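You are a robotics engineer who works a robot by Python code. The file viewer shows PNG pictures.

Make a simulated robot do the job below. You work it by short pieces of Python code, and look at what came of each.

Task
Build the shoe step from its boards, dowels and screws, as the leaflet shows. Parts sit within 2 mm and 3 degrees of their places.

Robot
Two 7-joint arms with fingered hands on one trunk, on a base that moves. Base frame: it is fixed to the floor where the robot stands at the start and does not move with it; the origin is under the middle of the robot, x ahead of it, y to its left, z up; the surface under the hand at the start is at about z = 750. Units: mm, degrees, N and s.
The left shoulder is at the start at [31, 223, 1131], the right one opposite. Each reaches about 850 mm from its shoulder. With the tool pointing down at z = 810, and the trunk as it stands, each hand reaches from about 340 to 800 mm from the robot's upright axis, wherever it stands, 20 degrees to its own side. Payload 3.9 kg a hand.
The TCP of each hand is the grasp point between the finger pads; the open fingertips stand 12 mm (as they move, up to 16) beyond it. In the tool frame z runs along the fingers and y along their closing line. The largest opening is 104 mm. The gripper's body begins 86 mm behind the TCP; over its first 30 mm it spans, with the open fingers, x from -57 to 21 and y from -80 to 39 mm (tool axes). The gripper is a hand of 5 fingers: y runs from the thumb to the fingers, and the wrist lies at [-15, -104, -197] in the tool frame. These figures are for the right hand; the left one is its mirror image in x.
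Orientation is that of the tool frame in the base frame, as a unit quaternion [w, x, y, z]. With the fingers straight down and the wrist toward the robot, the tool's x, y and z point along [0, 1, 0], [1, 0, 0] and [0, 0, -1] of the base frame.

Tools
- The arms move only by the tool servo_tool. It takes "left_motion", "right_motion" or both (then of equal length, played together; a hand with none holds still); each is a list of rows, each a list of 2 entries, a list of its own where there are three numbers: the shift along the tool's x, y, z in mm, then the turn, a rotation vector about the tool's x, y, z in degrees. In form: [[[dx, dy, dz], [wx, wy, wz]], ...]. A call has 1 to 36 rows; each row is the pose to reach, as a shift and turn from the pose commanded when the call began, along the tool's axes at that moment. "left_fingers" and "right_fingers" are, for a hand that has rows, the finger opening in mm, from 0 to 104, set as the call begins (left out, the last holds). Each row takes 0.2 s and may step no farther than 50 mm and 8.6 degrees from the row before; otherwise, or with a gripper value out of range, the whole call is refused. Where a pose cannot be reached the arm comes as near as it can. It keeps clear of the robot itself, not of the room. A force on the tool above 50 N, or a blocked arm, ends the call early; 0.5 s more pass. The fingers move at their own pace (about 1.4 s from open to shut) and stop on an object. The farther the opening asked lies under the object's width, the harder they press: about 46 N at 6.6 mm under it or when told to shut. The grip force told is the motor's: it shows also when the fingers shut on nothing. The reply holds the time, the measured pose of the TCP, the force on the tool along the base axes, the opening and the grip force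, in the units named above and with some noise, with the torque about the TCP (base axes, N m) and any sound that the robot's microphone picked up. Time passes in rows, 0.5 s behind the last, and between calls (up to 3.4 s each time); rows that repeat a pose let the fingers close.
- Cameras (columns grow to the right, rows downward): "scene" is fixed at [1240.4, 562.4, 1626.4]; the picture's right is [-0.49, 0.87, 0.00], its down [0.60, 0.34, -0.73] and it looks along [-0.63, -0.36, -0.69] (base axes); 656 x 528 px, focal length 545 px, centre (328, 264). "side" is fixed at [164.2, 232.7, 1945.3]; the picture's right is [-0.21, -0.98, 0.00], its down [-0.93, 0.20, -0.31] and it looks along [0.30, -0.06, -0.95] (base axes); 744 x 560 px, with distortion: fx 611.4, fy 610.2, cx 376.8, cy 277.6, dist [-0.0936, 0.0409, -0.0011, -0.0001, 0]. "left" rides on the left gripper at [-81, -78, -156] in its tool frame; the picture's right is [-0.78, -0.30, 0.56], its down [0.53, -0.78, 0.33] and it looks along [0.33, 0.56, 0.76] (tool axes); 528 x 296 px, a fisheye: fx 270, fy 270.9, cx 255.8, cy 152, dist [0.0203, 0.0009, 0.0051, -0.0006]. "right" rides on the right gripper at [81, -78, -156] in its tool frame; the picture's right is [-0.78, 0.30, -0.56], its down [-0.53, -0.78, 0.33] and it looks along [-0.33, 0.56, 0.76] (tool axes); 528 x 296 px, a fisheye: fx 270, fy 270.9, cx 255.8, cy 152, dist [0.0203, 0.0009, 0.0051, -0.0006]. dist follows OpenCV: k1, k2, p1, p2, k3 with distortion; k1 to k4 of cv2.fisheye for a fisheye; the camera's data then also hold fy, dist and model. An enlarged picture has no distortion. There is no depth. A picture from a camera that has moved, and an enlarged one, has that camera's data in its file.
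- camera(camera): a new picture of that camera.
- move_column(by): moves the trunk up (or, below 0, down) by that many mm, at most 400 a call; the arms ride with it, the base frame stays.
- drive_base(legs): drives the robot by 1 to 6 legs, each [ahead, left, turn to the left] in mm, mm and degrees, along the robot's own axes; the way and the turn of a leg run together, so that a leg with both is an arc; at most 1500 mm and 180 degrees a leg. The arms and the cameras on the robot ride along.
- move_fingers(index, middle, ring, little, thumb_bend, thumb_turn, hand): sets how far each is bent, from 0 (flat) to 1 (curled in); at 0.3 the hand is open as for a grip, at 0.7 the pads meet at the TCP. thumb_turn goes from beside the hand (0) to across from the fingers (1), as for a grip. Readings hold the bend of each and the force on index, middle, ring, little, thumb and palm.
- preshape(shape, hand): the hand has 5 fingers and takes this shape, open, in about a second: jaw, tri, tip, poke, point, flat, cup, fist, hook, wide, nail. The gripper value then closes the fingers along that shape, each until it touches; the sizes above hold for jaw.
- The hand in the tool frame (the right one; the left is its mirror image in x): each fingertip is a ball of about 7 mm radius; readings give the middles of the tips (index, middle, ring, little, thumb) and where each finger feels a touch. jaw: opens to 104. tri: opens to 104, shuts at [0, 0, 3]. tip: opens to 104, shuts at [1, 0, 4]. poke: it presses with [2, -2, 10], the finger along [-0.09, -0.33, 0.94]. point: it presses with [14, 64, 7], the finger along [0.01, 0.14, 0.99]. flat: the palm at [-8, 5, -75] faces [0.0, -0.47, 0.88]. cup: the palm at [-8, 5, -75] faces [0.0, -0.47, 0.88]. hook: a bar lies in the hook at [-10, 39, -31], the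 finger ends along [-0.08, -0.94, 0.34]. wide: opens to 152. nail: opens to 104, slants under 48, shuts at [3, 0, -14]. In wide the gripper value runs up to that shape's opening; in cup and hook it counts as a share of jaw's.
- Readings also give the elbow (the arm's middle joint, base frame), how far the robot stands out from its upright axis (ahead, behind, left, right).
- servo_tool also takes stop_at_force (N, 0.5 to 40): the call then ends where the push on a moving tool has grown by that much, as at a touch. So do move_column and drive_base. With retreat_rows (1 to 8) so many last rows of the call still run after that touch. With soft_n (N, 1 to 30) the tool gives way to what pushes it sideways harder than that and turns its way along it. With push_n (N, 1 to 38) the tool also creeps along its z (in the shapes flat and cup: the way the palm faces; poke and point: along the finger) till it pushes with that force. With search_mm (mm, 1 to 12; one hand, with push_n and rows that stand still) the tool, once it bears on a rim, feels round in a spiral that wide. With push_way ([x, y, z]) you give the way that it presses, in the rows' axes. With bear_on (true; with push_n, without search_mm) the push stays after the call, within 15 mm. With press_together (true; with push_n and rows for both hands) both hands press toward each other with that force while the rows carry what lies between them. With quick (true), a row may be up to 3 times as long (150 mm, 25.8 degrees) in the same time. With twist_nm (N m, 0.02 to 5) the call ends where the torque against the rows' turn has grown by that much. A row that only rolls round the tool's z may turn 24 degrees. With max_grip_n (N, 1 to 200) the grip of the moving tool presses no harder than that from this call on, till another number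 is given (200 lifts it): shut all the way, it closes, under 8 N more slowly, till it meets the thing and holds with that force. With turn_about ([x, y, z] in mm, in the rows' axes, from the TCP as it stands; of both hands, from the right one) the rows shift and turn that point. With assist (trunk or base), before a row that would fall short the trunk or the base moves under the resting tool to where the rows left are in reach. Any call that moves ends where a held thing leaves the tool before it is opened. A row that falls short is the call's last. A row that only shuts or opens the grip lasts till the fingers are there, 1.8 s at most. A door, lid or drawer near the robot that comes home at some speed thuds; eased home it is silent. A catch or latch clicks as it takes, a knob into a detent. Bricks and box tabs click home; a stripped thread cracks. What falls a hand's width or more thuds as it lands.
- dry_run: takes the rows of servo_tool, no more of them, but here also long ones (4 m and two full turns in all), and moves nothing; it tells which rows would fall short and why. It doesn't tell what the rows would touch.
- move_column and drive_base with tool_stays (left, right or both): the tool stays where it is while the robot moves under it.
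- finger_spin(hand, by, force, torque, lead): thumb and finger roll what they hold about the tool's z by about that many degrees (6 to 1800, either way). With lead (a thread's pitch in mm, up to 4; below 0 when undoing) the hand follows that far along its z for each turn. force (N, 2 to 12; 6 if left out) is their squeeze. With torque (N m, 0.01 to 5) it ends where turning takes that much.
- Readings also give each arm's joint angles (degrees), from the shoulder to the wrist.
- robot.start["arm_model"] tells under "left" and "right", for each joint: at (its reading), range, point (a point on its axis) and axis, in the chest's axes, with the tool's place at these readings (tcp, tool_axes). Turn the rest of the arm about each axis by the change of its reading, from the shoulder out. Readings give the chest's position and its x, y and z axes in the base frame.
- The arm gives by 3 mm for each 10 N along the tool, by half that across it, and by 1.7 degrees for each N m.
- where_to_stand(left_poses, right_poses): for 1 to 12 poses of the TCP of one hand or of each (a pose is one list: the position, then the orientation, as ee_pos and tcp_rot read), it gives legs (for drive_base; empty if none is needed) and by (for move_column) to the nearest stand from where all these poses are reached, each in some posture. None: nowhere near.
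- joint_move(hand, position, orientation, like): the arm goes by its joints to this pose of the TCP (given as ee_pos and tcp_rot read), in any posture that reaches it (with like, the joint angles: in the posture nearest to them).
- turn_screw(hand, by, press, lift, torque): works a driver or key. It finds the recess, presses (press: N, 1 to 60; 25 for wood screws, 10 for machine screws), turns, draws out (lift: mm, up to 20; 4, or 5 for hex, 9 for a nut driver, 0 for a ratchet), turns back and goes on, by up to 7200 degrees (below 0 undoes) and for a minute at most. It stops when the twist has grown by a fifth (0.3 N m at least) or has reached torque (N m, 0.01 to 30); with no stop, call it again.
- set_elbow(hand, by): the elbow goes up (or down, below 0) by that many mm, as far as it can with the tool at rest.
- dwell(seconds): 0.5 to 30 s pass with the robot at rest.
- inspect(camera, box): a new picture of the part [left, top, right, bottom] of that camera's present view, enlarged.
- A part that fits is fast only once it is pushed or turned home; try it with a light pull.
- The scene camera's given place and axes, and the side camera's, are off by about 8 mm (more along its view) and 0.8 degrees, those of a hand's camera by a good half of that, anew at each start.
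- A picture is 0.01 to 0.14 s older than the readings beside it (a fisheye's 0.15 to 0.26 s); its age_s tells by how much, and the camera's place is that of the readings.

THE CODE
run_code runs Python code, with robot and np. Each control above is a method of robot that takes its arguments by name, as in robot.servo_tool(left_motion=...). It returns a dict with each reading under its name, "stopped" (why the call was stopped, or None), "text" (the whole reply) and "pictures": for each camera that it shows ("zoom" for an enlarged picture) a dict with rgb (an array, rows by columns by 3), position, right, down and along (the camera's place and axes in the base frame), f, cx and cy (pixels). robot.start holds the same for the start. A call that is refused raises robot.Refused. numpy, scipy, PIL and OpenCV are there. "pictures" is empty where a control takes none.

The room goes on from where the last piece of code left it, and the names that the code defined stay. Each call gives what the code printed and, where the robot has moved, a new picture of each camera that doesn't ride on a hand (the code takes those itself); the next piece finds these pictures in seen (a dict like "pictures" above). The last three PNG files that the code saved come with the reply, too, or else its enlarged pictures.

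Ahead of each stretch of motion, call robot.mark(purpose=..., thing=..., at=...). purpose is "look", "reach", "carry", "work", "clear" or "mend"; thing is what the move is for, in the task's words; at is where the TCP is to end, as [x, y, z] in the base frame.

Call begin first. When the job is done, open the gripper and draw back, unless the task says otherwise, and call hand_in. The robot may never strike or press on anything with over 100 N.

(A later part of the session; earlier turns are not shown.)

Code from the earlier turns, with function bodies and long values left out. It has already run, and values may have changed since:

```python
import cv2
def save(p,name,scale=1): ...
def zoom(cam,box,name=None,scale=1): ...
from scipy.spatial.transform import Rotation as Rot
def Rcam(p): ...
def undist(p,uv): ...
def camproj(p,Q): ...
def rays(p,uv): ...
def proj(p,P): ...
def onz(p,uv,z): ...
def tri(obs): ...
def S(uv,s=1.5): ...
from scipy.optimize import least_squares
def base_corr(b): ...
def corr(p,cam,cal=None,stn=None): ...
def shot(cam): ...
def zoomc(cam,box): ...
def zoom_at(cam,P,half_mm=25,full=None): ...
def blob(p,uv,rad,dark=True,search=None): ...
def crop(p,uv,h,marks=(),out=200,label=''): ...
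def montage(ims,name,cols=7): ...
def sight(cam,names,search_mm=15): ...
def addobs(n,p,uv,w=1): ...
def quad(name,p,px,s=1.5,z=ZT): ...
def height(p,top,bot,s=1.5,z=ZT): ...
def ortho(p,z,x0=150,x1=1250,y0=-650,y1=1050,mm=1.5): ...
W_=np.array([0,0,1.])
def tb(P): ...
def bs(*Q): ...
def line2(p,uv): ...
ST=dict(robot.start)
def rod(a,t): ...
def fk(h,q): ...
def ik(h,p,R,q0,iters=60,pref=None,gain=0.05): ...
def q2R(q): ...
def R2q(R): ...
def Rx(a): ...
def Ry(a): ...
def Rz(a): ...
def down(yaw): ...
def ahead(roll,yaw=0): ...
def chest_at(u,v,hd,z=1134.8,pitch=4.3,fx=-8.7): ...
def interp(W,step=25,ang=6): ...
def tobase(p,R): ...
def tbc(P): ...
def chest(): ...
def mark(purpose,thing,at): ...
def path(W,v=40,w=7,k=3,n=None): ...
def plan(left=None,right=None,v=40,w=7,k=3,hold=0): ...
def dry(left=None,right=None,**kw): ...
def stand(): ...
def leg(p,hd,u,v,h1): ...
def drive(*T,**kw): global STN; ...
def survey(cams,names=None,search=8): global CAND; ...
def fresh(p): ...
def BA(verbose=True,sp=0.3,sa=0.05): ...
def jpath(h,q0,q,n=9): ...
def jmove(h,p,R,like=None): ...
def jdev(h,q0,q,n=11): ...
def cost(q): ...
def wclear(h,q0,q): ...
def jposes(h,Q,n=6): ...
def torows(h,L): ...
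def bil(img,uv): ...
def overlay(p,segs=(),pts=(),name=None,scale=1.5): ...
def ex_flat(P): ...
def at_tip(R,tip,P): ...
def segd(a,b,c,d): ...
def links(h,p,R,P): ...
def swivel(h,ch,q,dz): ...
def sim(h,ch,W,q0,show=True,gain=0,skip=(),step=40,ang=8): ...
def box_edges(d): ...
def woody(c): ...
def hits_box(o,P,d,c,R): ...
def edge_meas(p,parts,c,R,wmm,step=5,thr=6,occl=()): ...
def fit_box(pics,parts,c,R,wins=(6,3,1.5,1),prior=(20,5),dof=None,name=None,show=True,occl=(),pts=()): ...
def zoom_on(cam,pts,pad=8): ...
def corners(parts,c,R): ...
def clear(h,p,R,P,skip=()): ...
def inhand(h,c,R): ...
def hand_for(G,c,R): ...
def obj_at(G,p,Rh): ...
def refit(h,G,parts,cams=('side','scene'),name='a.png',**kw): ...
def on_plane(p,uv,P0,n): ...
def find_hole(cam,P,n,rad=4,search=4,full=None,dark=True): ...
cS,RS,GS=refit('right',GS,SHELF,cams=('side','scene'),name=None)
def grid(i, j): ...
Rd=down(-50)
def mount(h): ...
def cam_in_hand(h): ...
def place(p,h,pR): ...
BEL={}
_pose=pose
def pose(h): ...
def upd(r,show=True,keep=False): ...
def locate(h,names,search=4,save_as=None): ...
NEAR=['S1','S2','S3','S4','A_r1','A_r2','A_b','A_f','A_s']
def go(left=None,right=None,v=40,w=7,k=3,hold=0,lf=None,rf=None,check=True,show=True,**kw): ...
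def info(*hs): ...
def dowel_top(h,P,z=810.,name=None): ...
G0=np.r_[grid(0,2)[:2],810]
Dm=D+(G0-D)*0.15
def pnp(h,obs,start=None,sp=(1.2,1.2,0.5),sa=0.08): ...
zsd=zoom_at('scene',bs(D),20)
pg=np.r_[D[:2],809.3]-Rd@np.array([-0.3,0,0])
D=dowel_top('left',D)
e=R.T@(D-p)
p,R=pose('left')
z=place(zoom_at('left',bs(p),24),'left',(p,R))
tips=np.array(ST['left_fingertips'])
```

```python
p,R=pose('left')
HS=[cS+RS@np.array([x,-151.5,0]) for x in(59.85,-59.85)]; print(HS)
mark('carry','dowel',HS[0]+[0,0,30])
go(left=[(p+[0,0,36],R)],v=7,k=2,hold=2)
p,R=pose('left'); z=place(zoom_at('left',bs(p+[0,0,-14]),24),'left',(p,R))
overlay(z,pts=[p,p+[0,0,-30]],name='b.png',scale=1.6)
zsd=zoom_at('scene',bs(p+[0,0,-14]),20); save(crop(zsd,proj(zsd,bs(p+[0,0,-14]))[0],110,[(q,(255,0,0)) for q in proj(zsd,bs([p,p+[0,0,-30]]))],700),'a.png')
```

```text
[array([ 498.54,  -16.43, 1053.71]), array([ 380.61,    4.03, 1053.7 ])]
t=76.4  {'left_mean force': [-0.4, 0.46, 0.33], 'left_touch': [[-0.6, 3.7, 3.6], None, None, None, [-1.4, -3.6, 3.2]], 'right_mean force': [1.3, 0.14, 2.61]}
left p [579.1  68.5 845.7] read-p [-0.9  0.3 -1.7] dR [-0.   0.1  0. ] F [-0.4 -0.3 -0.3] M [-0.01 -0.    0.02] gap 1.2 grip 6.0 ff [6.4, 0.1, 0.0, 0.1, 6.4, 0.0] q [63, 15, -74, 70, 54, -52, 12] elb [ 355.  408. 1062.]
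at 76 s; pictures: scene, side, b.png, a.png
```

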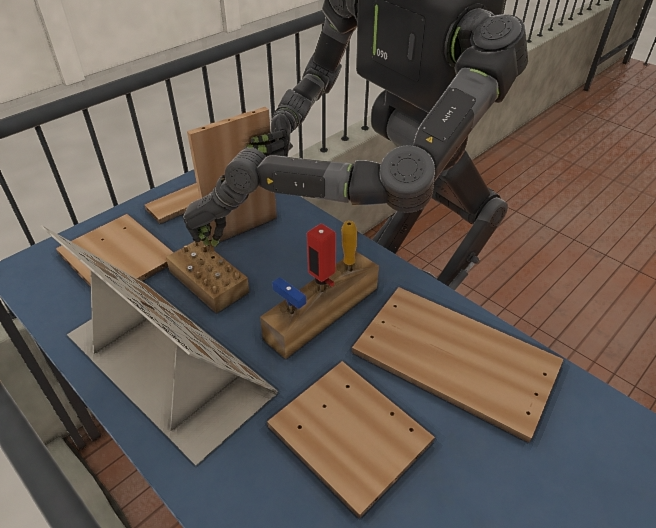

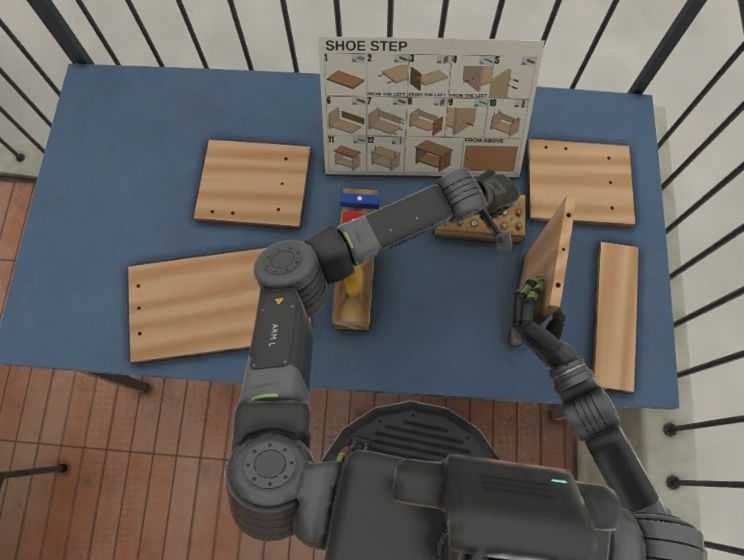

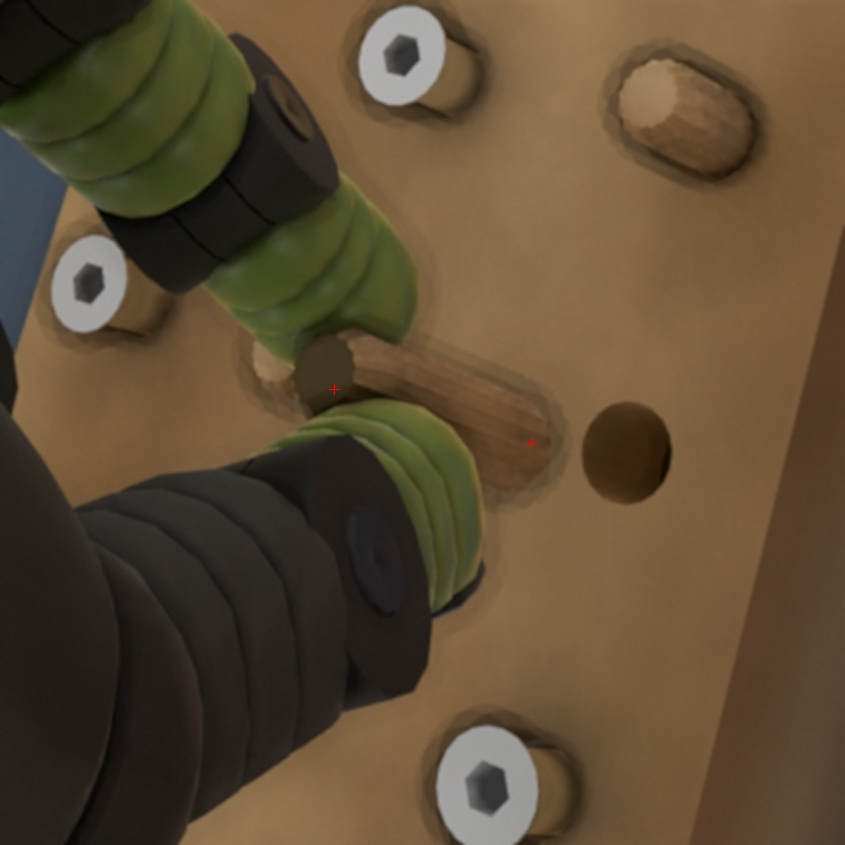

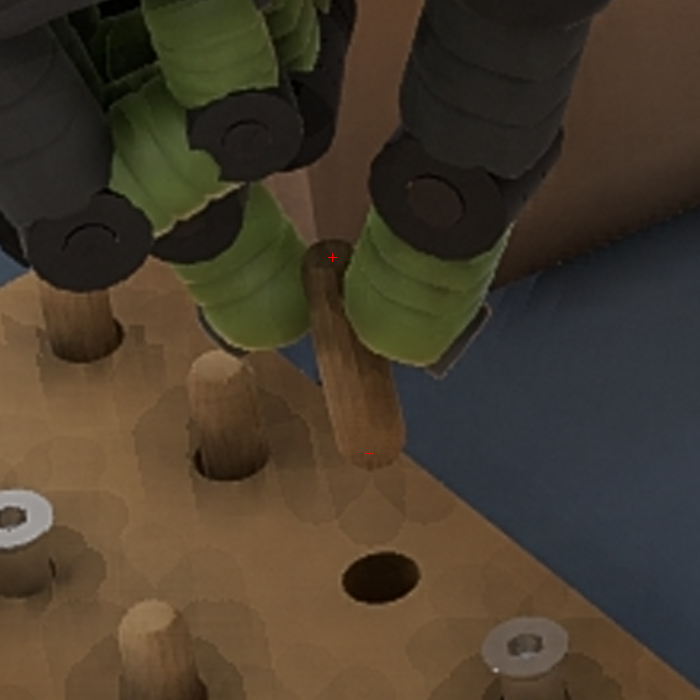

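```python
p,R=pose('left'); Ri=down(-55)
W=[(p+[0,20,150],R),((560,60,1105),down(-52)),(HS[0]+[0,0,52],Ri),(HS[0]+[0,0,36],Ri)]
sim('left',chest(),[(p,R)]+W,ST['left_joint angles'],skip=('block',))
go(left=W,v=32,k=3,hold=3)
DL=30.
def dowel_outline(p,top,ax,n=24):
    e1=np.cross(ax,[1,0.1,0]); e1/=np.linalg.norm(e1); e2=np.cross(ax,e1); th=np.linspace(0,2*np.pi,n,endpoint=False); ring=np.outer(np.cos(th),e1)+np.outer(np.sin(th),e2)
    X=np.concatenate([top+ax*s+ring*r for s,r in((0,2.8),(1.6,3.95),(DL-1.6,3.95),(DL,2.8))]); uv=proj(p,bs(X)).astype(np.float32)
    return cv2.convexHull(uv)[:,0,:].astype(float)
def show_dowel(pics,top,ax,extra=(),name='a.png',half=24):
    ims=[]
    for p in pics:
        m=top+ax*DL*0.6; k=p['f']/((bs(m)-p['position'])@Rcam(p))[2]; uv=proj(p,bs(m))[0]; out=600; s=out/(2*half*k)
        im=crop(p,uv,half*k,[(proj(p,bs(x))[0],(255,0,0)) for x in list(extra)+[top,top+ax*DL]],out,p['cam']); H=(dowel_outline(p,top,ax)-uv)*s+out/2-0.5
        for a_,b_ in zip(H,np.roll(H,-1,0)):
            for q in np.linspace(a_,b_,max(1,int(np.linalg.norm(a_-b_)/9)),endpoint=False): cv2.circle(im,(int(round(q[0])),int(round(q[1]))),1,(0,255,0),-1)
        ims.append(im)
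    montage(ims,name,3)
BEL.pop('left',None); p,R=pose('left')
pics=[zoom_at(c,bs(p+[0,0,-18]),26) for c in('left','scene','side')]
show_dowel(pics,p+R@[-0.3,0.8,-1],R[:,2],[HS[0]])
```

```text
[579.  88. 996.] [ 75  20 -68  81  63 -67  15] err 0.0 elbow [ 376.  435. 1130.] clear (59, 'fore', 'drv')
  [ 560.   60. 1105.] [ 86  15 -64  79  70 -77  16] err 0.0 elbow [ 388.  406. 1189.] clear (84, 'hand', 'shelf')
  [ 499.  -16. 1106.] [ 87   6 -67  82  66 -78  25] err 0.0 elbow [ 388.  353. 1194.] clear (90, 'hand', 'shelf')
  [ 499.  -16. 1090.] [ 85   6 -68  82  65 -77  25] err 0.0 elbow [ 388.  356. 1184.] clear (74, 'hand', 'shelf')
t=79.9  {'left_mean force': [-0.23, -0.05, -0.13], 'left_touch': [[-0.6, 2.4, 3.9], None, None, None, [-1.5, -4.0, 2.3]], 'right_mean force': [0.01, 0.19, 3.37]}
left p [ 498.5  -16.4 1089.7] read-p [-1.6 -0.6  0.3] dR [0.4 0.  0.2] F [ 0.1  0.4 -0.8] M [0.02 0.01 0.  ] gap 1.2 grip 5.6 ff [6.2, 0.0, 0.0, 0.0, 6.2, 0.1] q [85, 6, -67, 82, 65, -78, 26] elb [ 387.  353. 1184.]
at 80 s; pictures: scene, side, a.png
```

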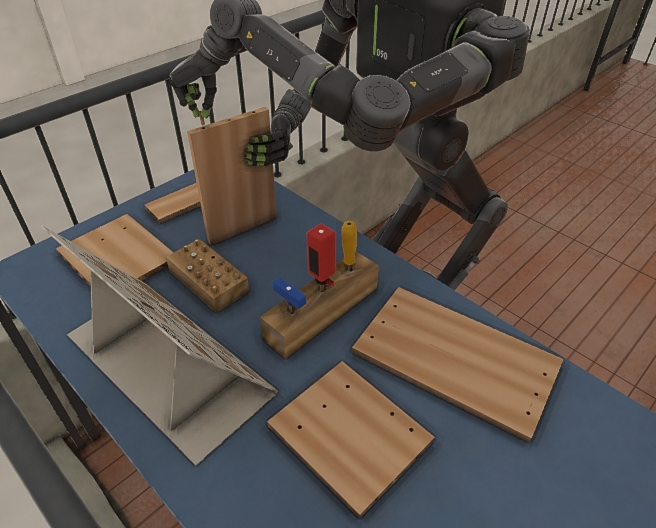

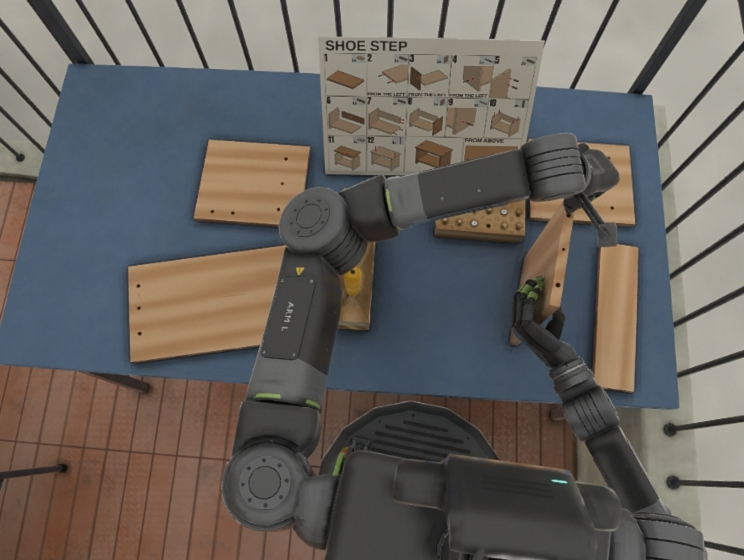

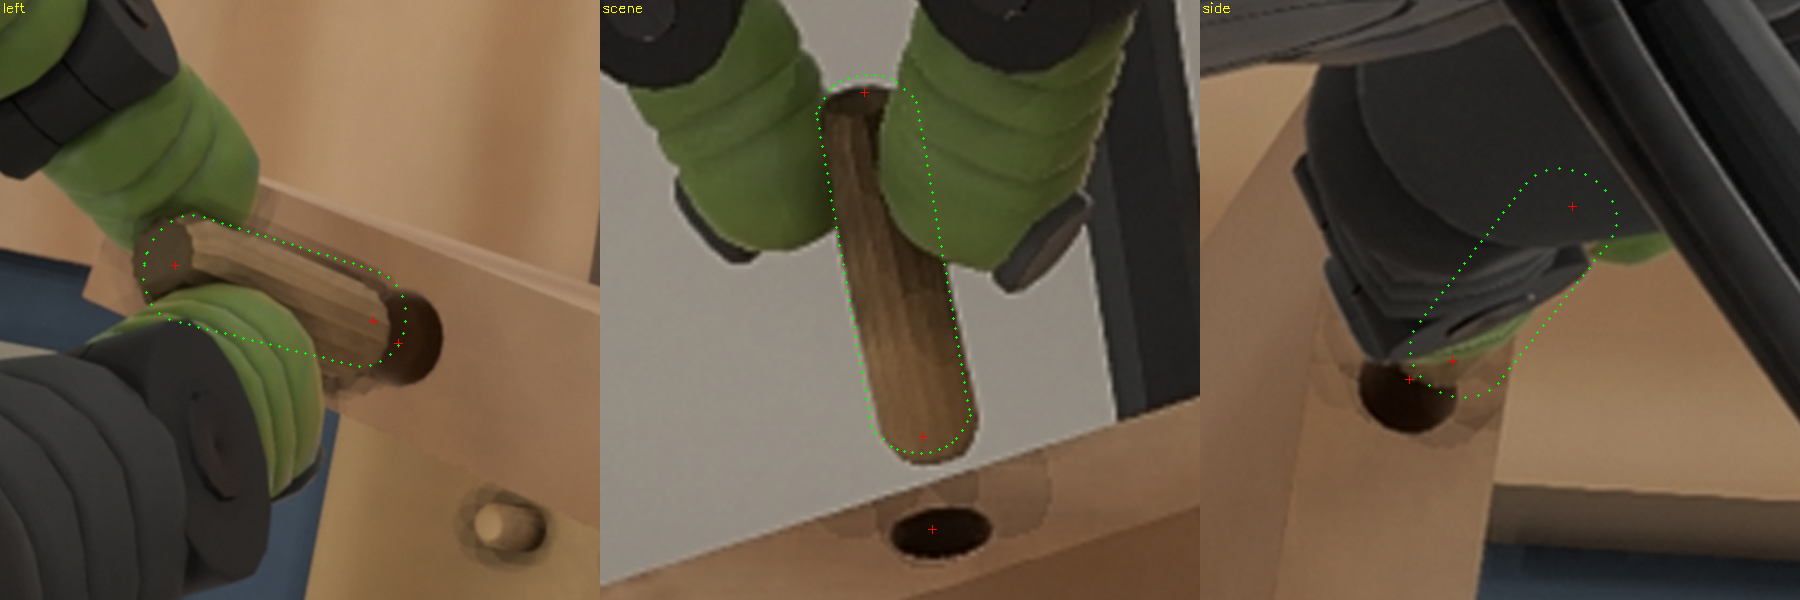

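```python
def fingerish(c):
    c=np.asarray(c,float); return (c[...,1]>c[...,0]*1.0)&(c[...,1]>c[...,2]*1.25)
def shifted(p,t):
    if p['cam'] in('side','scene'): return p
    q=dict(p); q['position']=p['position']+bs(t); return q
def dowel_sil(p,top,ax):
    # points of the outline as (s along the axis, radial vector), with outward normals in the picture
    e1=np.cross(ax,[1,0.1,0.05]); e1/=np.linalg.norm(e1); e2=np.cross(ax,e1); th=np.linspace(0,2*np.pi,48,endpoint=False); ring=np.outer(np.cos(th),e1)+np.outer(np.sin(th),e2)
    SR=np.concatenate([np.c_[np.full(48,s),ring*r] for s,r in((0,2.8),(1.6,3.95),(DL-1.6,3.95),(DL,2.8))]); uv=proj(p,bs(top+SR[:,:1]*ax+SR[:,1:]))
    idx=cv2.convexHull(uv.astype(np.float32),returnPoints=False)[:,0]; k=p['f']/((bs(top)-p['position'])@Rcam(p))[2]; out=[]; cen=uv.mean(0); acc=0
    for i,j in zip(idx,np.roll(idx,-1)):
        d=uv[j]-uv[i]; L=np.linalg.norm(d)
        if L<1e-6: continue
        n=np.array([d[1],-d[0]])/L; n*=np.sign(n@(uv[i]-cen))
        while acc<L: t=acc/L; out.append((SR[i]*(1-t)+SR[j]*t,uv[i]+d*t,n)); acc+=0.7*k
        acc-=L
    return [np.array(z) for z in zip(*out)],k
def scan(img,uv,nn,w,rule,thr=7):
    s=np.arange(-w-3.5,w+3.51,0.5); col=bil(img,uv[:,None]+nn[:,None]*s[None,:,None]); g=np.zeros(col.shape[:2]); g[:,2:-2]=np.linalg.norm(col[:,4:]-col[:,:-4],axis=2)
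    ci=np.roll(col,5,1); co=np.roll(col,-5,1); sc=g*rule(ci,co)*(np.abs(s)<=w)*np.exp(-0.5*(s/w)**2); j=np.argmax(sc,1); m=np.arange(len(uv)); j=np.clip(j,1,len(s)-2)
    ok=(g[m,j]>thr)&(sc[m,j]>0)&(g[m,j]>=g[m,j-1])&(g[m,j]>=g[m,j+1]); den=g[m,j-1]-2*g[m,j]+g[m,j+1]; ds=np.where(den<0,0.25*(g[m,j-1]-g[m,j+1])/np.minimum(den,-1e-9),0)
    return ok,uv+nn*(s[j]+ds)[:,None]
def fit_dowel(h,hole,top0=None,cams=('scene',),rh=4.0,name='a.png',wins=(2.5,1.6,1.0,0.6),pics=None):
    p,R=_pose(h); top=p+R@np.array([0,0.5,-1.]) if top0 is None else top0; ax=R[:,2].copy(); top0=top.copy(); hole=np.array(hole,float); hole0=hole.copy(); t=np.zeros(3)
    pics=pics or [q for q in (zoom_at(c,bs((p+hole)/2+[0,0,-3]),27) for c in (h,)+tuple(cams)) if q is not None]; imgs=[cv2.GaussianBlur(q['rgb'].astype(np.float32),(0,0),0.9) for q in pics]
    th=np.linspace(0,2*np.pi,36,endpoint=False); ring=np.c_[np.cos(th),np.sin(th),0*th]*rh
    for w in wins:
        M=[]
        for q,img in zip(pics,imgs):
            q=shifted(q,t); (SR,uv,nn),k=dowel_sil(q,top,ax)
            ok,e=scan(img,uv,nn,w*k,lambda ci,co:woody(ci)&~fingerish(co)&~(woody(co)&(ci.sum(-1)<0.55*co.sum(-1))&(ci[...,0]<60)))
            u2=proj(q,bs(hole+ring)); tt=np.roll(u2,-1,0)-np.roll(u2,1,0); n2=np.c_[tt[:,1],-tt[:,0]]; n2/=np.linalg.norm(n2,axis=1)[:,None]; n2*=np.sign((n2*(u2-u2.mean(0))).sum(1))[:,None]
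            ok2,e2=scan(img,u2,n2,w*k,lambda ci,co:woody(co)&(ci.sum(-1)<0.62*co.sum(-1))&(ci[...,0]>1.1*ci[...,2]),14)
            H=dowel_outline(q,top,ax).astype(np.float32); ok2&=np.array([cv2.pointPolygonTest(H,(float(a_),float(b_)),True)<-0.5*k for a_,b_ in u2])
            M.append((SR[ok],e[ok],nn[ok],ring[ok2],e2[ok2],n2[ok2],k))
        def unp(x): a_=ax+np.r_[x[3:5]/25,0]; return top+x[:3],a_/np.linalg.norm(a_),hole+np.r_[x[5:7],0],t+x[7:10]
        def res(x):
            T,A,Hh,tt=unp(x); r=[]
            for q,(SR,e,nn,rg,e2,n2,k) in zip(pics,M):
                q=shifted(q,tt)
                if len(SR): r.append(((proj(q,bs(T+SR[:,:1]*A+SR[:,1:]))-e)*nn).sum(1)/k)
                if len(rg): r.append(((proj(q,bs(Hh+rg))-e2)*n2).sum(1)/k)
            return np.r_[np.concatenate(r),0.25*(T-tt-top0)/1.2,0.25*(A-R[:,2])/0.15,0.25*(Hh-hole0)/2,0.25*tt/1.2]
        s=least_squares(res,np.zeros(10),loss='cauchy',f_scale=max(0.15,w/4)); top,ax,hole,t=unp(s.x)
    bot=top+ax*DL; ims=[]
    for q,m in zip(pics,M):
        q=shifted(q,t); c=(top+hole)/2; k=m[-1]; uv=proj(q,bs(c))[0]; half=26; out=560; sc=out/(2*half*k); im=crop(q,uv,half*k,[(proj(q,bs(x))[0],(0,255,255)) for x in(bot,hole)],out,q['cam'])
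        for pts,col,r_ in((dowel_sil(q,top,ax)[0][1],(0,255,0),1),(proj(q,bs(hole+ring)),(0,255,0),1),(m[1],(255,0,0),1),(m[4],(255,0,255),1)):
            for u in (np.reshape(pts,(-1,2))-uv)*sc+out/2-0.5: cv2.circle(im,(int(round(u[0])),int(round(u[1]))),r_,col,-1)
        ims.append(im)
    if name: montage(ims,name,3)
    print('dowel end to hole',(hole-bot).round(2),'lean',np.degrees(ax[:2]).round(1),'top in hand',(R.T@(top-t-p)).round(1),'hand off',t.round(1),'hole',hole.round(1),'n',[(len(m[0]),len(m[3])) for m in M])
    return dict(top=top,ax=ax,hole=hole,d=hole-bot,t=t)
F=fit_dowel('left',HS[0]+[-1,0,0],cams=('scene','side'))
```

```text
dowel end to hole [ 0.27 -0.45 -7.32] lean [-0.3  3.3] top in hand [ 0.5  1.7 -0.8] hand off [-0.3  1.2  0.2] hole [ 498.2  -15.7 1053.7] n [(38, 22), (59, 21), (9, 13)]
at 80 s; pictures: a.png
```

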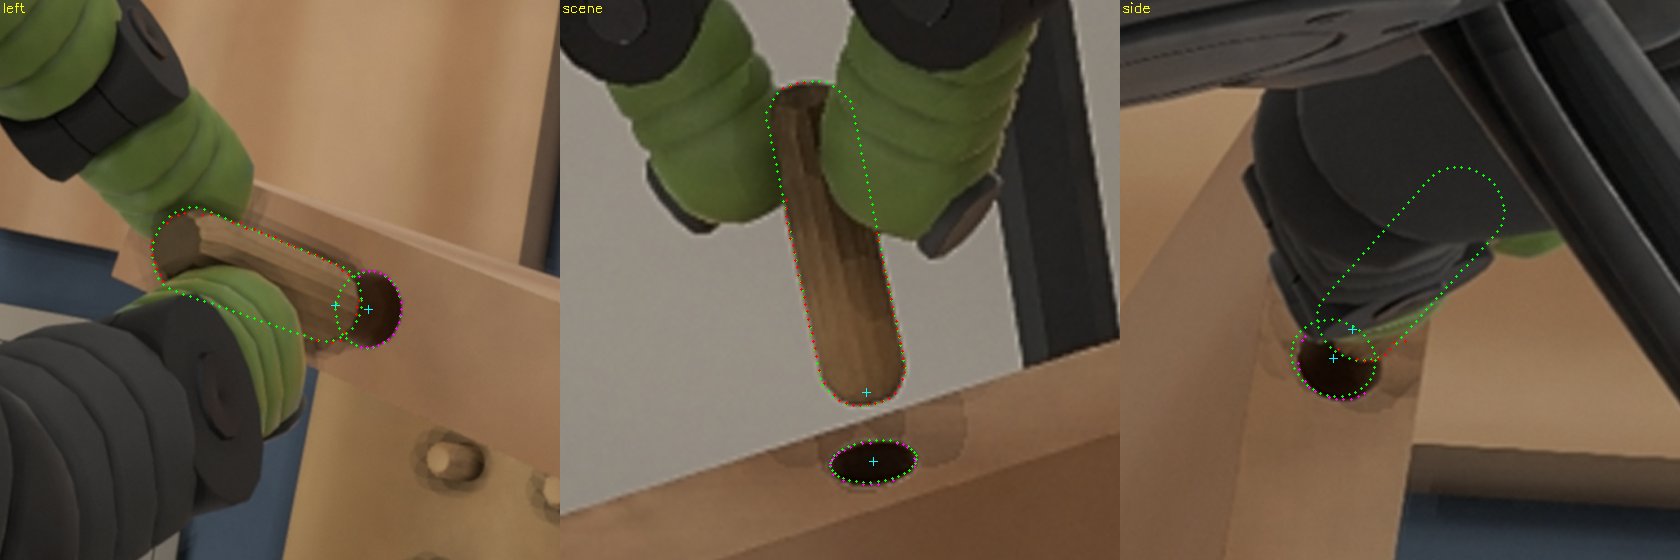

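```python
def aim(h,F,dz,lean=1.0):
    p,R=_pose(h); p=p+F['t']; BEL[h]=(p,R); bot=F['top']+F['ax']*DL
    Q=Rot.from_rotvec(lean*np.cross(F['ax'],[0,0,-1.])).as_matrix()
    return F['hole']+[0,0,dz]+Q@(p-bot),Q@R
mark('work','dowel',aim('left',F,-15)[0])
go(left=[aim('left',F,3),aim('left',F,-9)],v=2,w=1.6,k=1,hold=1,stop_at_force=4)
F2=fit_dowel('left',F['hole'],cams=('scene',))
```

```text
t=82.3 STOPPED: stopped in row 10 (left hand): the force on the tool changed by as much as was asked; the commanded pose now lies on the row's line, as far along as the tool got {'left_touch': [[-1.8, 2.5, 3.8], None, None, None, [-1.0, -4.3, 3.3]], 'stopped in row 10 (left hand)': "the force on the tool changed by as much as was asked; the commanded pose now lies on the row's line, as far along as the tool got"}
left p [ 498.1  -13.9 1077.6] read-p [ 0.3 -1.2 -0.2] dR [-0.  0.  0.] F [ 0.1 -0.2 -1.1] M [-0.02  0.01 -0.01] gap 1.1 grip 5.8 ff [6.4, 0.1, 0.0, 0.0, 6.0, 0.0] q [82, 8, -67, 86, 63, -74, 26] elb [ 387.  368. 1163.]
dowel end to hole [-0.    2.29  5.21] lean [ 4.8 -1.6] top in hand [ 0.2  2.7 -1. ] hand off [-4.2  0.1 -0.1] hole [ 498.4  -15.5 1053.7] n [(32, 0), (31, 6)]
at 82 s; pictures: scene, side, a.png
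```

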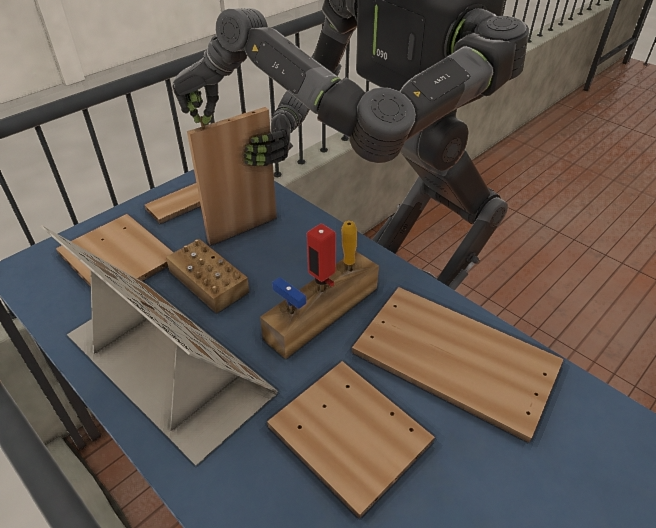

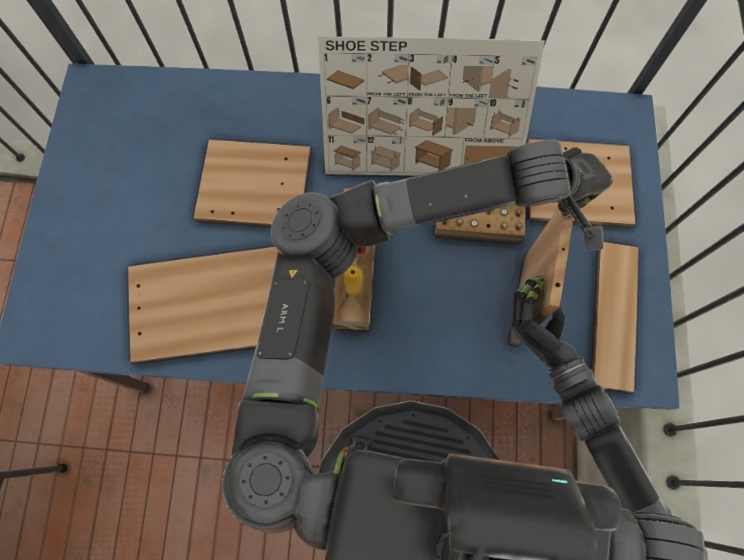

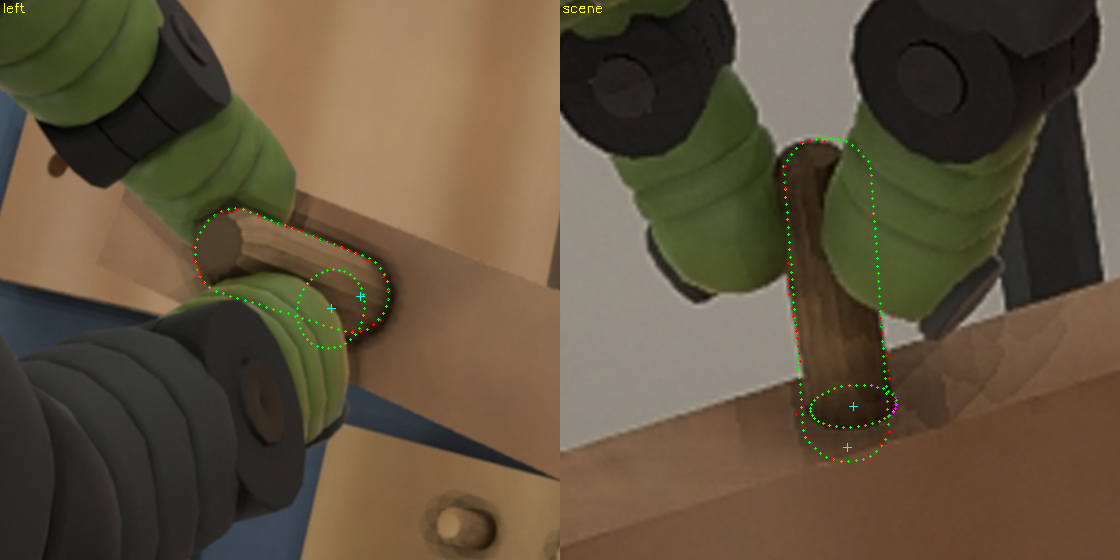

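```python
p,R=pose('left')
go(left=[(p+[0,0,-10],R)],v=1.5,k=1,hold=2,stop_at_force=9,max_grip_n=9)
def protrusion(H,cam='scene',name='a.png',hs=(10,15,20,25)):
    q=zoom_at(cam,bs(H+[0,0,10]),22); k=q['f']/((bs(H)-q['position'])@Rcam(q))[2]
    im=crop(q,proj(q,bs(H+[0,0,10]))[0],22*k,[(proj(q,bs(H+[0,0,z_]))[0],(255,0,0)) for z_ in (0,)+hs],600,cam)
    if name: save(im,name)
    return im
protrusion(F['hole']);
```

```text
t=84.5  {'left_mean force': [5.38, -0.83, 1.72], 'right_mean force': [-5.0, -0.46, -2.36]}
left p [ 498.1  -13.9 1067.6] read-p [ 4.3 -0.1 -0.1] dR [-0.  -0.3  0.2] F [ 5.7 -1.1  1.6] M [-0.    0.04  0.  ] gap 0.1 grip 9.1 ff [0.0, 0.0, 0.0, 0.0, 0.0, 0.1] q [81, 8, -67, 86, 62, -74, 26] elb [ 388.  369. 1158.]
at 85 s; pictures: scene, side, a.png
```

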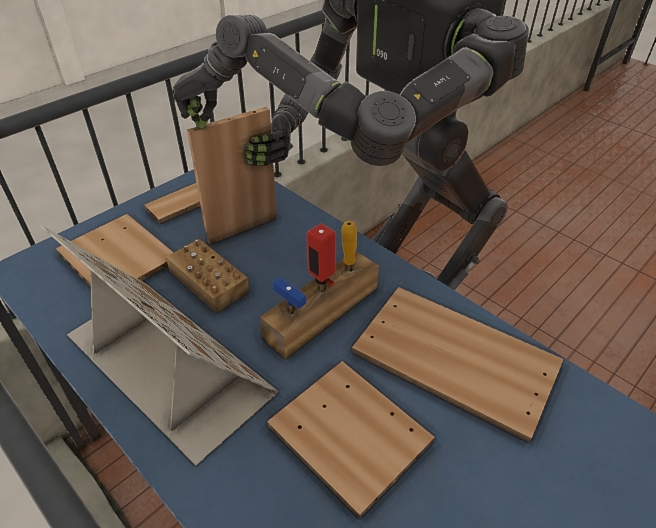

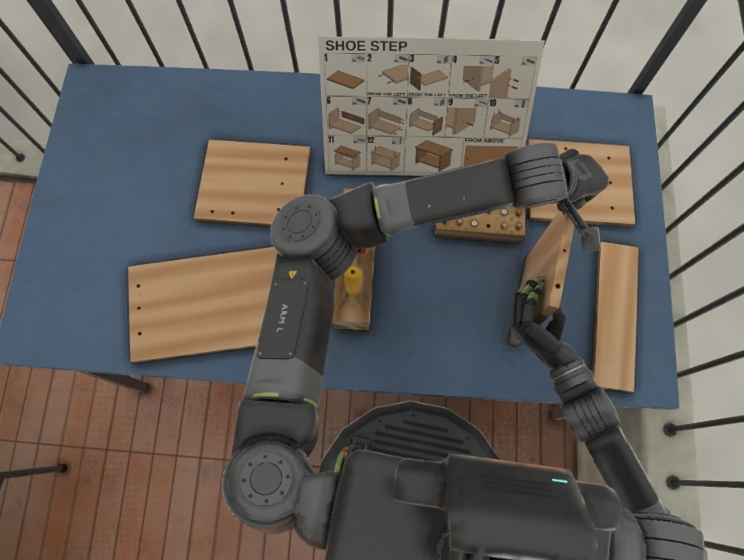

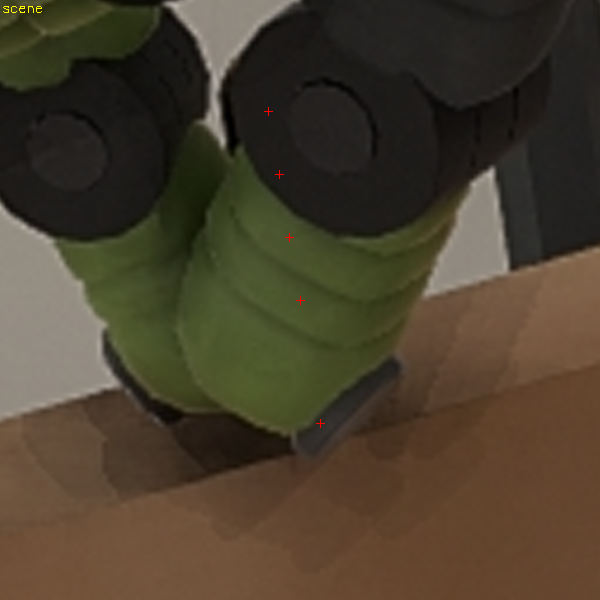

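```python
BEL.pop('left',None); p,R=pose('left'); print(ST['left_fingertips'])
z=zoom_at('left',bs(p+[0,0,-5]),28); overlay(z,pts=[F['hole']],name='a.png',scale=1.8)
z=zoom_at('side',bs(p+[0,0,-5]),28); overlay(z,pts=[F['hole']],name='b.png',scale=1.3);
```

```text
[[-2.7, 3.8, 5.2], [8.0, -2.6, -58.6], [26.5, -4.2, -64.5], [37.0, -5.2, -71.1], [0.9, -3.0, 0.5]]
at 85 s; pictures: a.png, b.png
```

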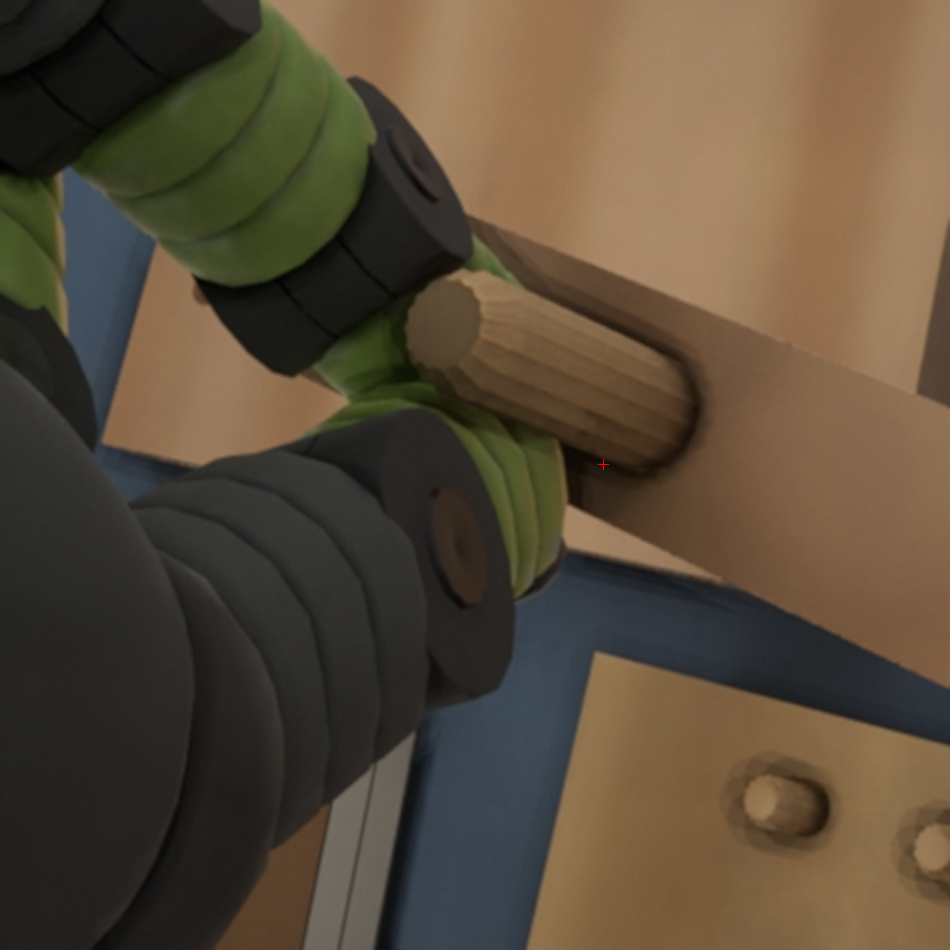

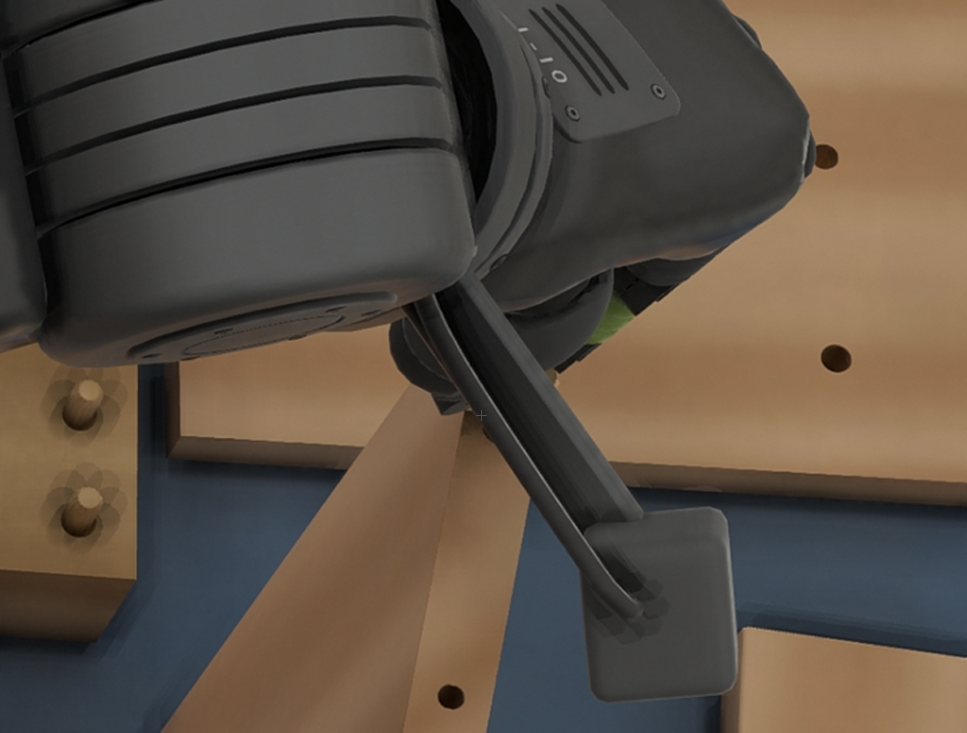

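```python
BEL['left']=(np.array([498.1,-13.9,1067.6]),R)
Ri=down(-55); H=F['hole'].copy(); H[2]=1053.2
NAIL=np.array([-0.5,17.3,12.0])
pp=H+[0,0,25+4]-Ri@NAIL
mark('work','dowel',pp+[0,0,-19])
p,R=pose('left')
go(left=[(p+[1,0,0.5],R)],k=1,hold=2,lf=18)
go(left=[(p+[1,0,26],R),(pp+[0,0,1],Ri),(pp,Ri)],v=9,k=2,hold=3)
print(ST['left_fingertips']); BEL.pop('left'); p,R=pose('left')
pics=[zoom_at(c,bs(H+[0,0,22]),26) for c in('left','scene','side')]
show_dowel(pics,H+[0,0,25],-W_,[H,p+R@NAIL])
```

```text
t=85.6  {'left_mean force': [0.66, 0.15, -0.2], 'right_mean force': [-1.53, 0.58, -3.22]}
left p [ 499.1  -13.9 1068.1] read-p [ 0.8 -2.3 -1. ] dR [ 0.   0.3 -0.2] F [ 1.1 -0.4  0.6] M [ 0.01 -0.03  0.02] gap 17.4 grip 0.1 ff [0.1, 0.0, 0.0, 0.0, 0.0, 0.1] q [81, 8, -67, 85, 62, -74, 26] elb [ 387.  365. 1162.]
t=87.5  {'left_mean force': [-0.24, 0.2, 0.11], 'right_mean force': [-1.2, 0.36, -3.35]}
left p [ 488.7   -1.2 1094.2] read-p [ 0.8 -3.2 -0.7] dR [ 0.   0.  -0.2] F [ 0.6 -0.3  0.4] M [-0.02 -0.01 -0.02] gap 17.7 grip 0.0 ff [0.1, 0.1, 0.0, 0.0, 0.1, 0.0] q [84, 8, -66, 87, 65, -79, 26] elb [ 388.  365. 1180.]
[[0.3, 17.1, 4.5], [8.3, -4.1, -48.2], [25.8, -7.3, -56.2], [35.9, -7.4, -62.3], [-0.2, -17.0, 3.0]]
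at 88 s; pictures: scene, side, a.png
```

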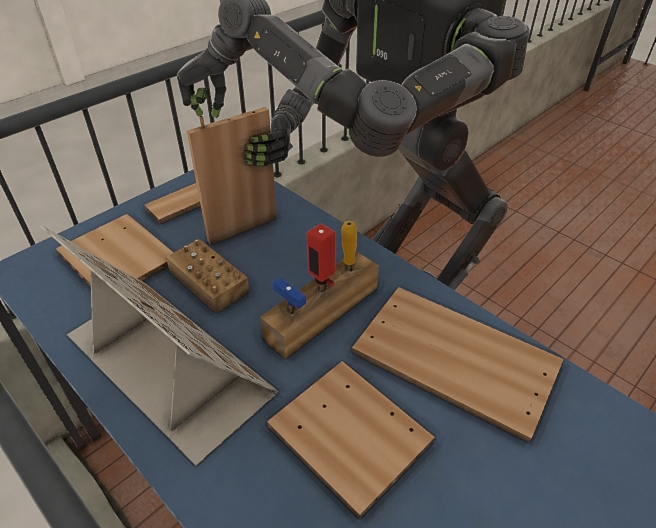

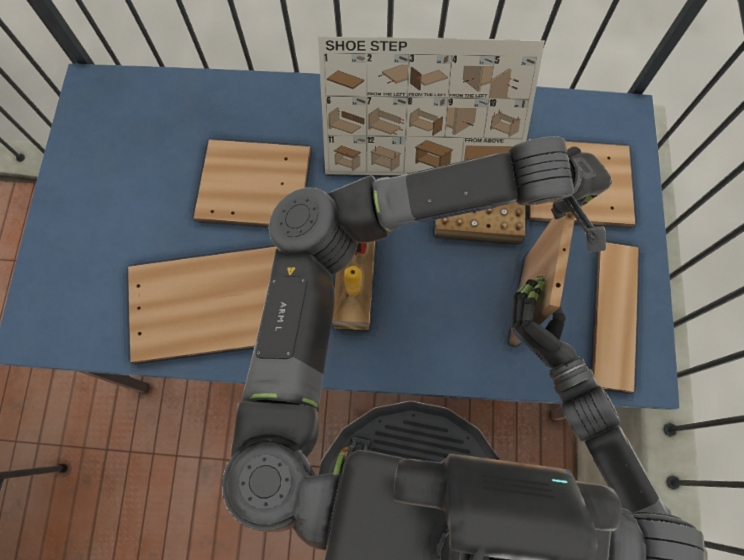

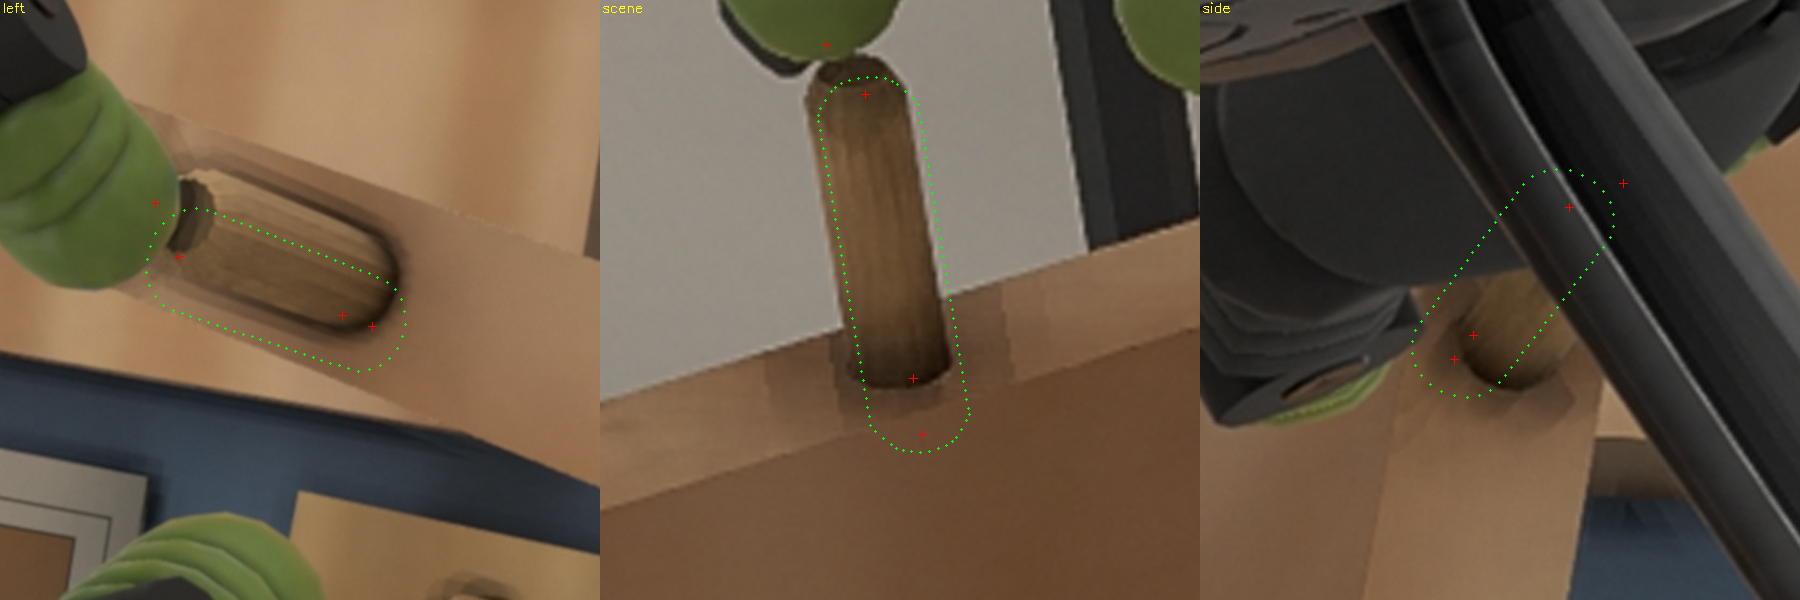

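```python
def rel(pics,P,duv):
    A=[];b=[]
    for q,d in zip(pics,duv):
        u0=proj(q,bs(P))[0]; k=q['f']/((bs(P)-q['position'])@Rcam(q))[2]; A.append(np.array([proj(q,bs(P+e))[0]-u0 for e in np.eye(3)]).T/k); b+=list(d)
    x=np.linalg.lstsq(np.vstack(A),np.array(b),rcond=None); return x[0],x[1]
d,_=rel(pics[:2],H+[0,0,25],[np.array([183-155,213-203])/12.5,np.array([853-827,72-46])/12.5]); print(d,R.T@d)
p,R=pose('left')
go(left=[(p+[d[0],d[1],-1],R),(p+[d[0],d[1],d[2]-22],R)],v=2.5,k=1,stop_at_force=22); print(ST['left_fingertips']); info('right')
H2=H+[-1.5,-2.5,0]
montage([protrusion(H2,'scene',None),protrusion(H2,'left',None)],'a.png')
```

```text
[-1.42  0.4  -2.52] [-0.93 -1.14  2.52]
t=90.2  {'left_touch': [[-2.6, 15.9, 11.9], None, None, None, None]}
left p [ 488.1   -4.  1069. ] read-p [ 0.5 -2.3 14.3] dR [-1.4 -0.8 -0. ] F [ 2.4 -1.1 21.5] M [-0.34 -0.13  0.01] gap 19.4 grip 0.1 ff [21.4, 0.0, 0.0, 0.0, 0.1, 0.0] q [83, 9, -66, 88, 63, -77, 27] elb [ 389.  373. 1169.]
[[0.0, 15.4, 3.5], [8.1, -3.7, -46.9], [25.8, -7.3, -56.2], [35.9, -7.4, -62.3], [-0.2, -17.0, 3.0]]
right p [405.9   1.2 955.4] read-p [0. 0. 0.] dR [0. 0. 0.] F [ 1.2 -0.2 -4. ] M [-0.07  0.03 -0.01] gap 3.8 grip 45.8 ff [28.4, 7.1, 7.4, 1.7, 44.6, 0.0] q [-11, 34, -27, 129, -2, -14, -74] elb [ -60. -228.  934.]
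at 90 s; pictures: scene, side, a.png
```

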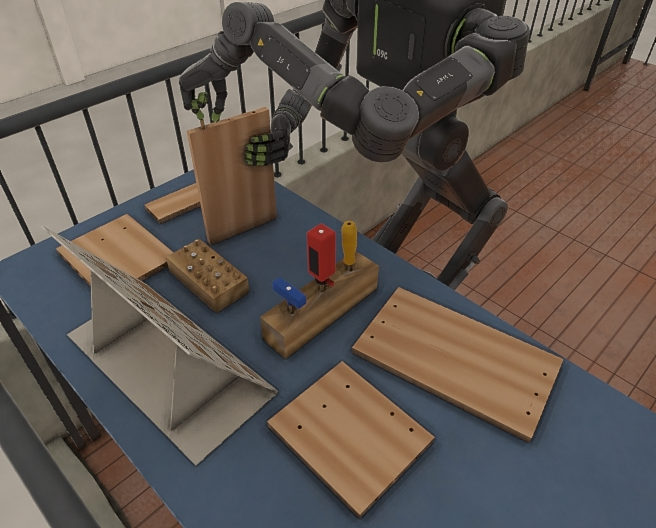

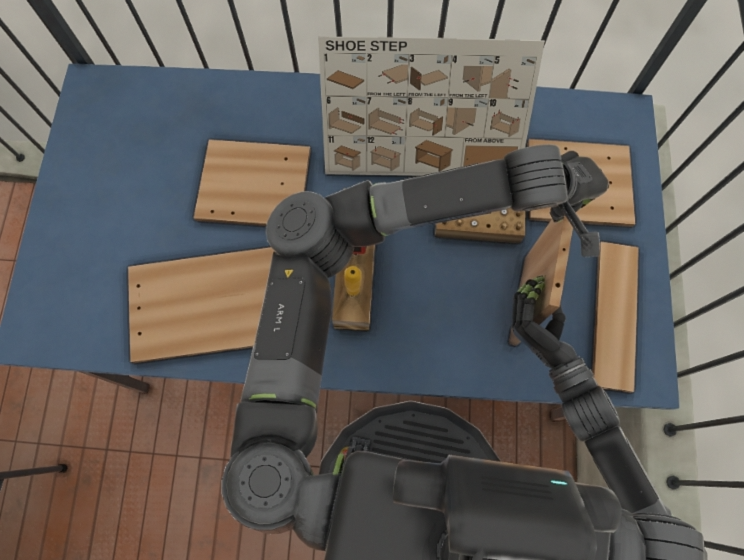

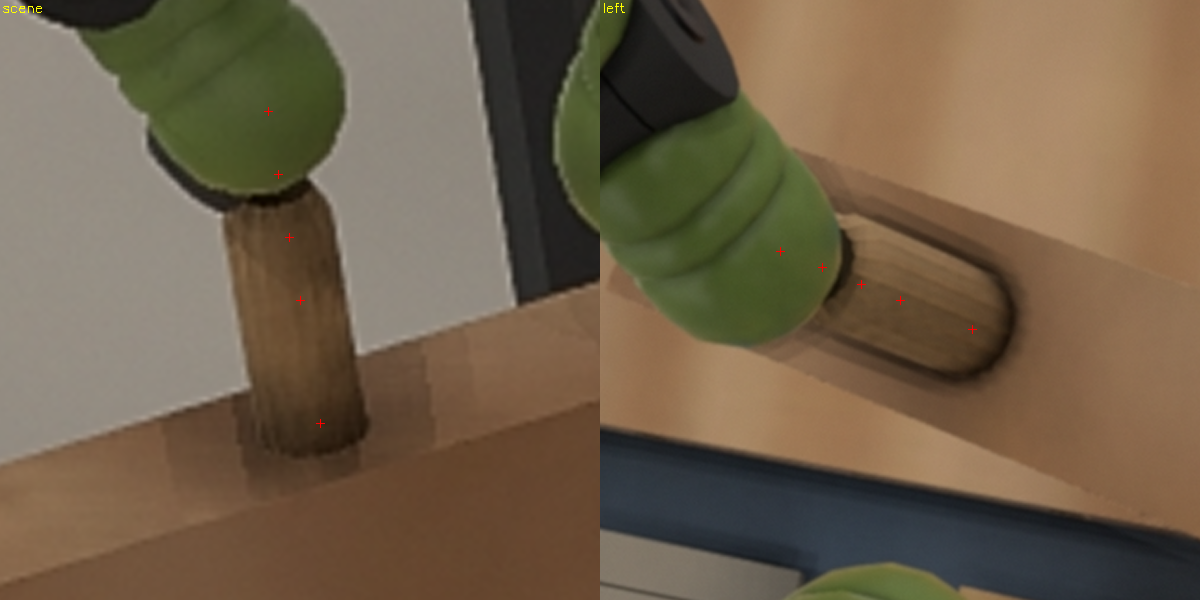

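```python
for i in range(2):
    p,R=pose('left')
    go(left=[(p+[0,0.6,-6],R)],v=2,k=1,hold=1,stop_at_force=10); print('dowel proud by',_pose('left')[0][2]-12-1053.2)
    if ST['left_wrist_force'][2]>30: break
montage([protrusion(H2,'scene',None),protrusion(H2,'left',None)],'a.png')
```

```text
t=91.7  {'left_touch': [[-3.8, 16.5, 11.8], None, None, None, None]}
left p [ 488.1   -3.4 1063. ] read-p [ 0.8 -1.5 17.4] dR [-1.8 -1.  -0. ] F [ 0.9  0.  27.8] M [-0.4  -0.2   0.04] gap 18.6 grip 0.0 ff [27.5, 0.0, 0.0, 0.0, 0.0, 0.1] q [82, 9, -67, 89, 62, -76, 27] elb [ 387.  373. 1166.]
dowel proud by 15.200000000000045
t=92.9  {'left_touch': [[-3.2, 17.7, 11.9], None, None, None, None]}
left p [ 488.1   -2.8 1057. ] read-p [-0.5 -1.6 21.6] dR [-2.2 -1.3 -0.1] F [ 1.   0.4 32.8] M [-0.55 -0.26  0.  ] gap 18.1 grip 0.0 ff [33.0, 0.1, 0.0, 0.0, 0.1, 0.0] q [82, 10, -67, 90, 62, -76, 27] elb [ 389.  378. 1165.]
dowel proud by 13.399999999999864
at 93 s; pictures: scene, side, a.png
```

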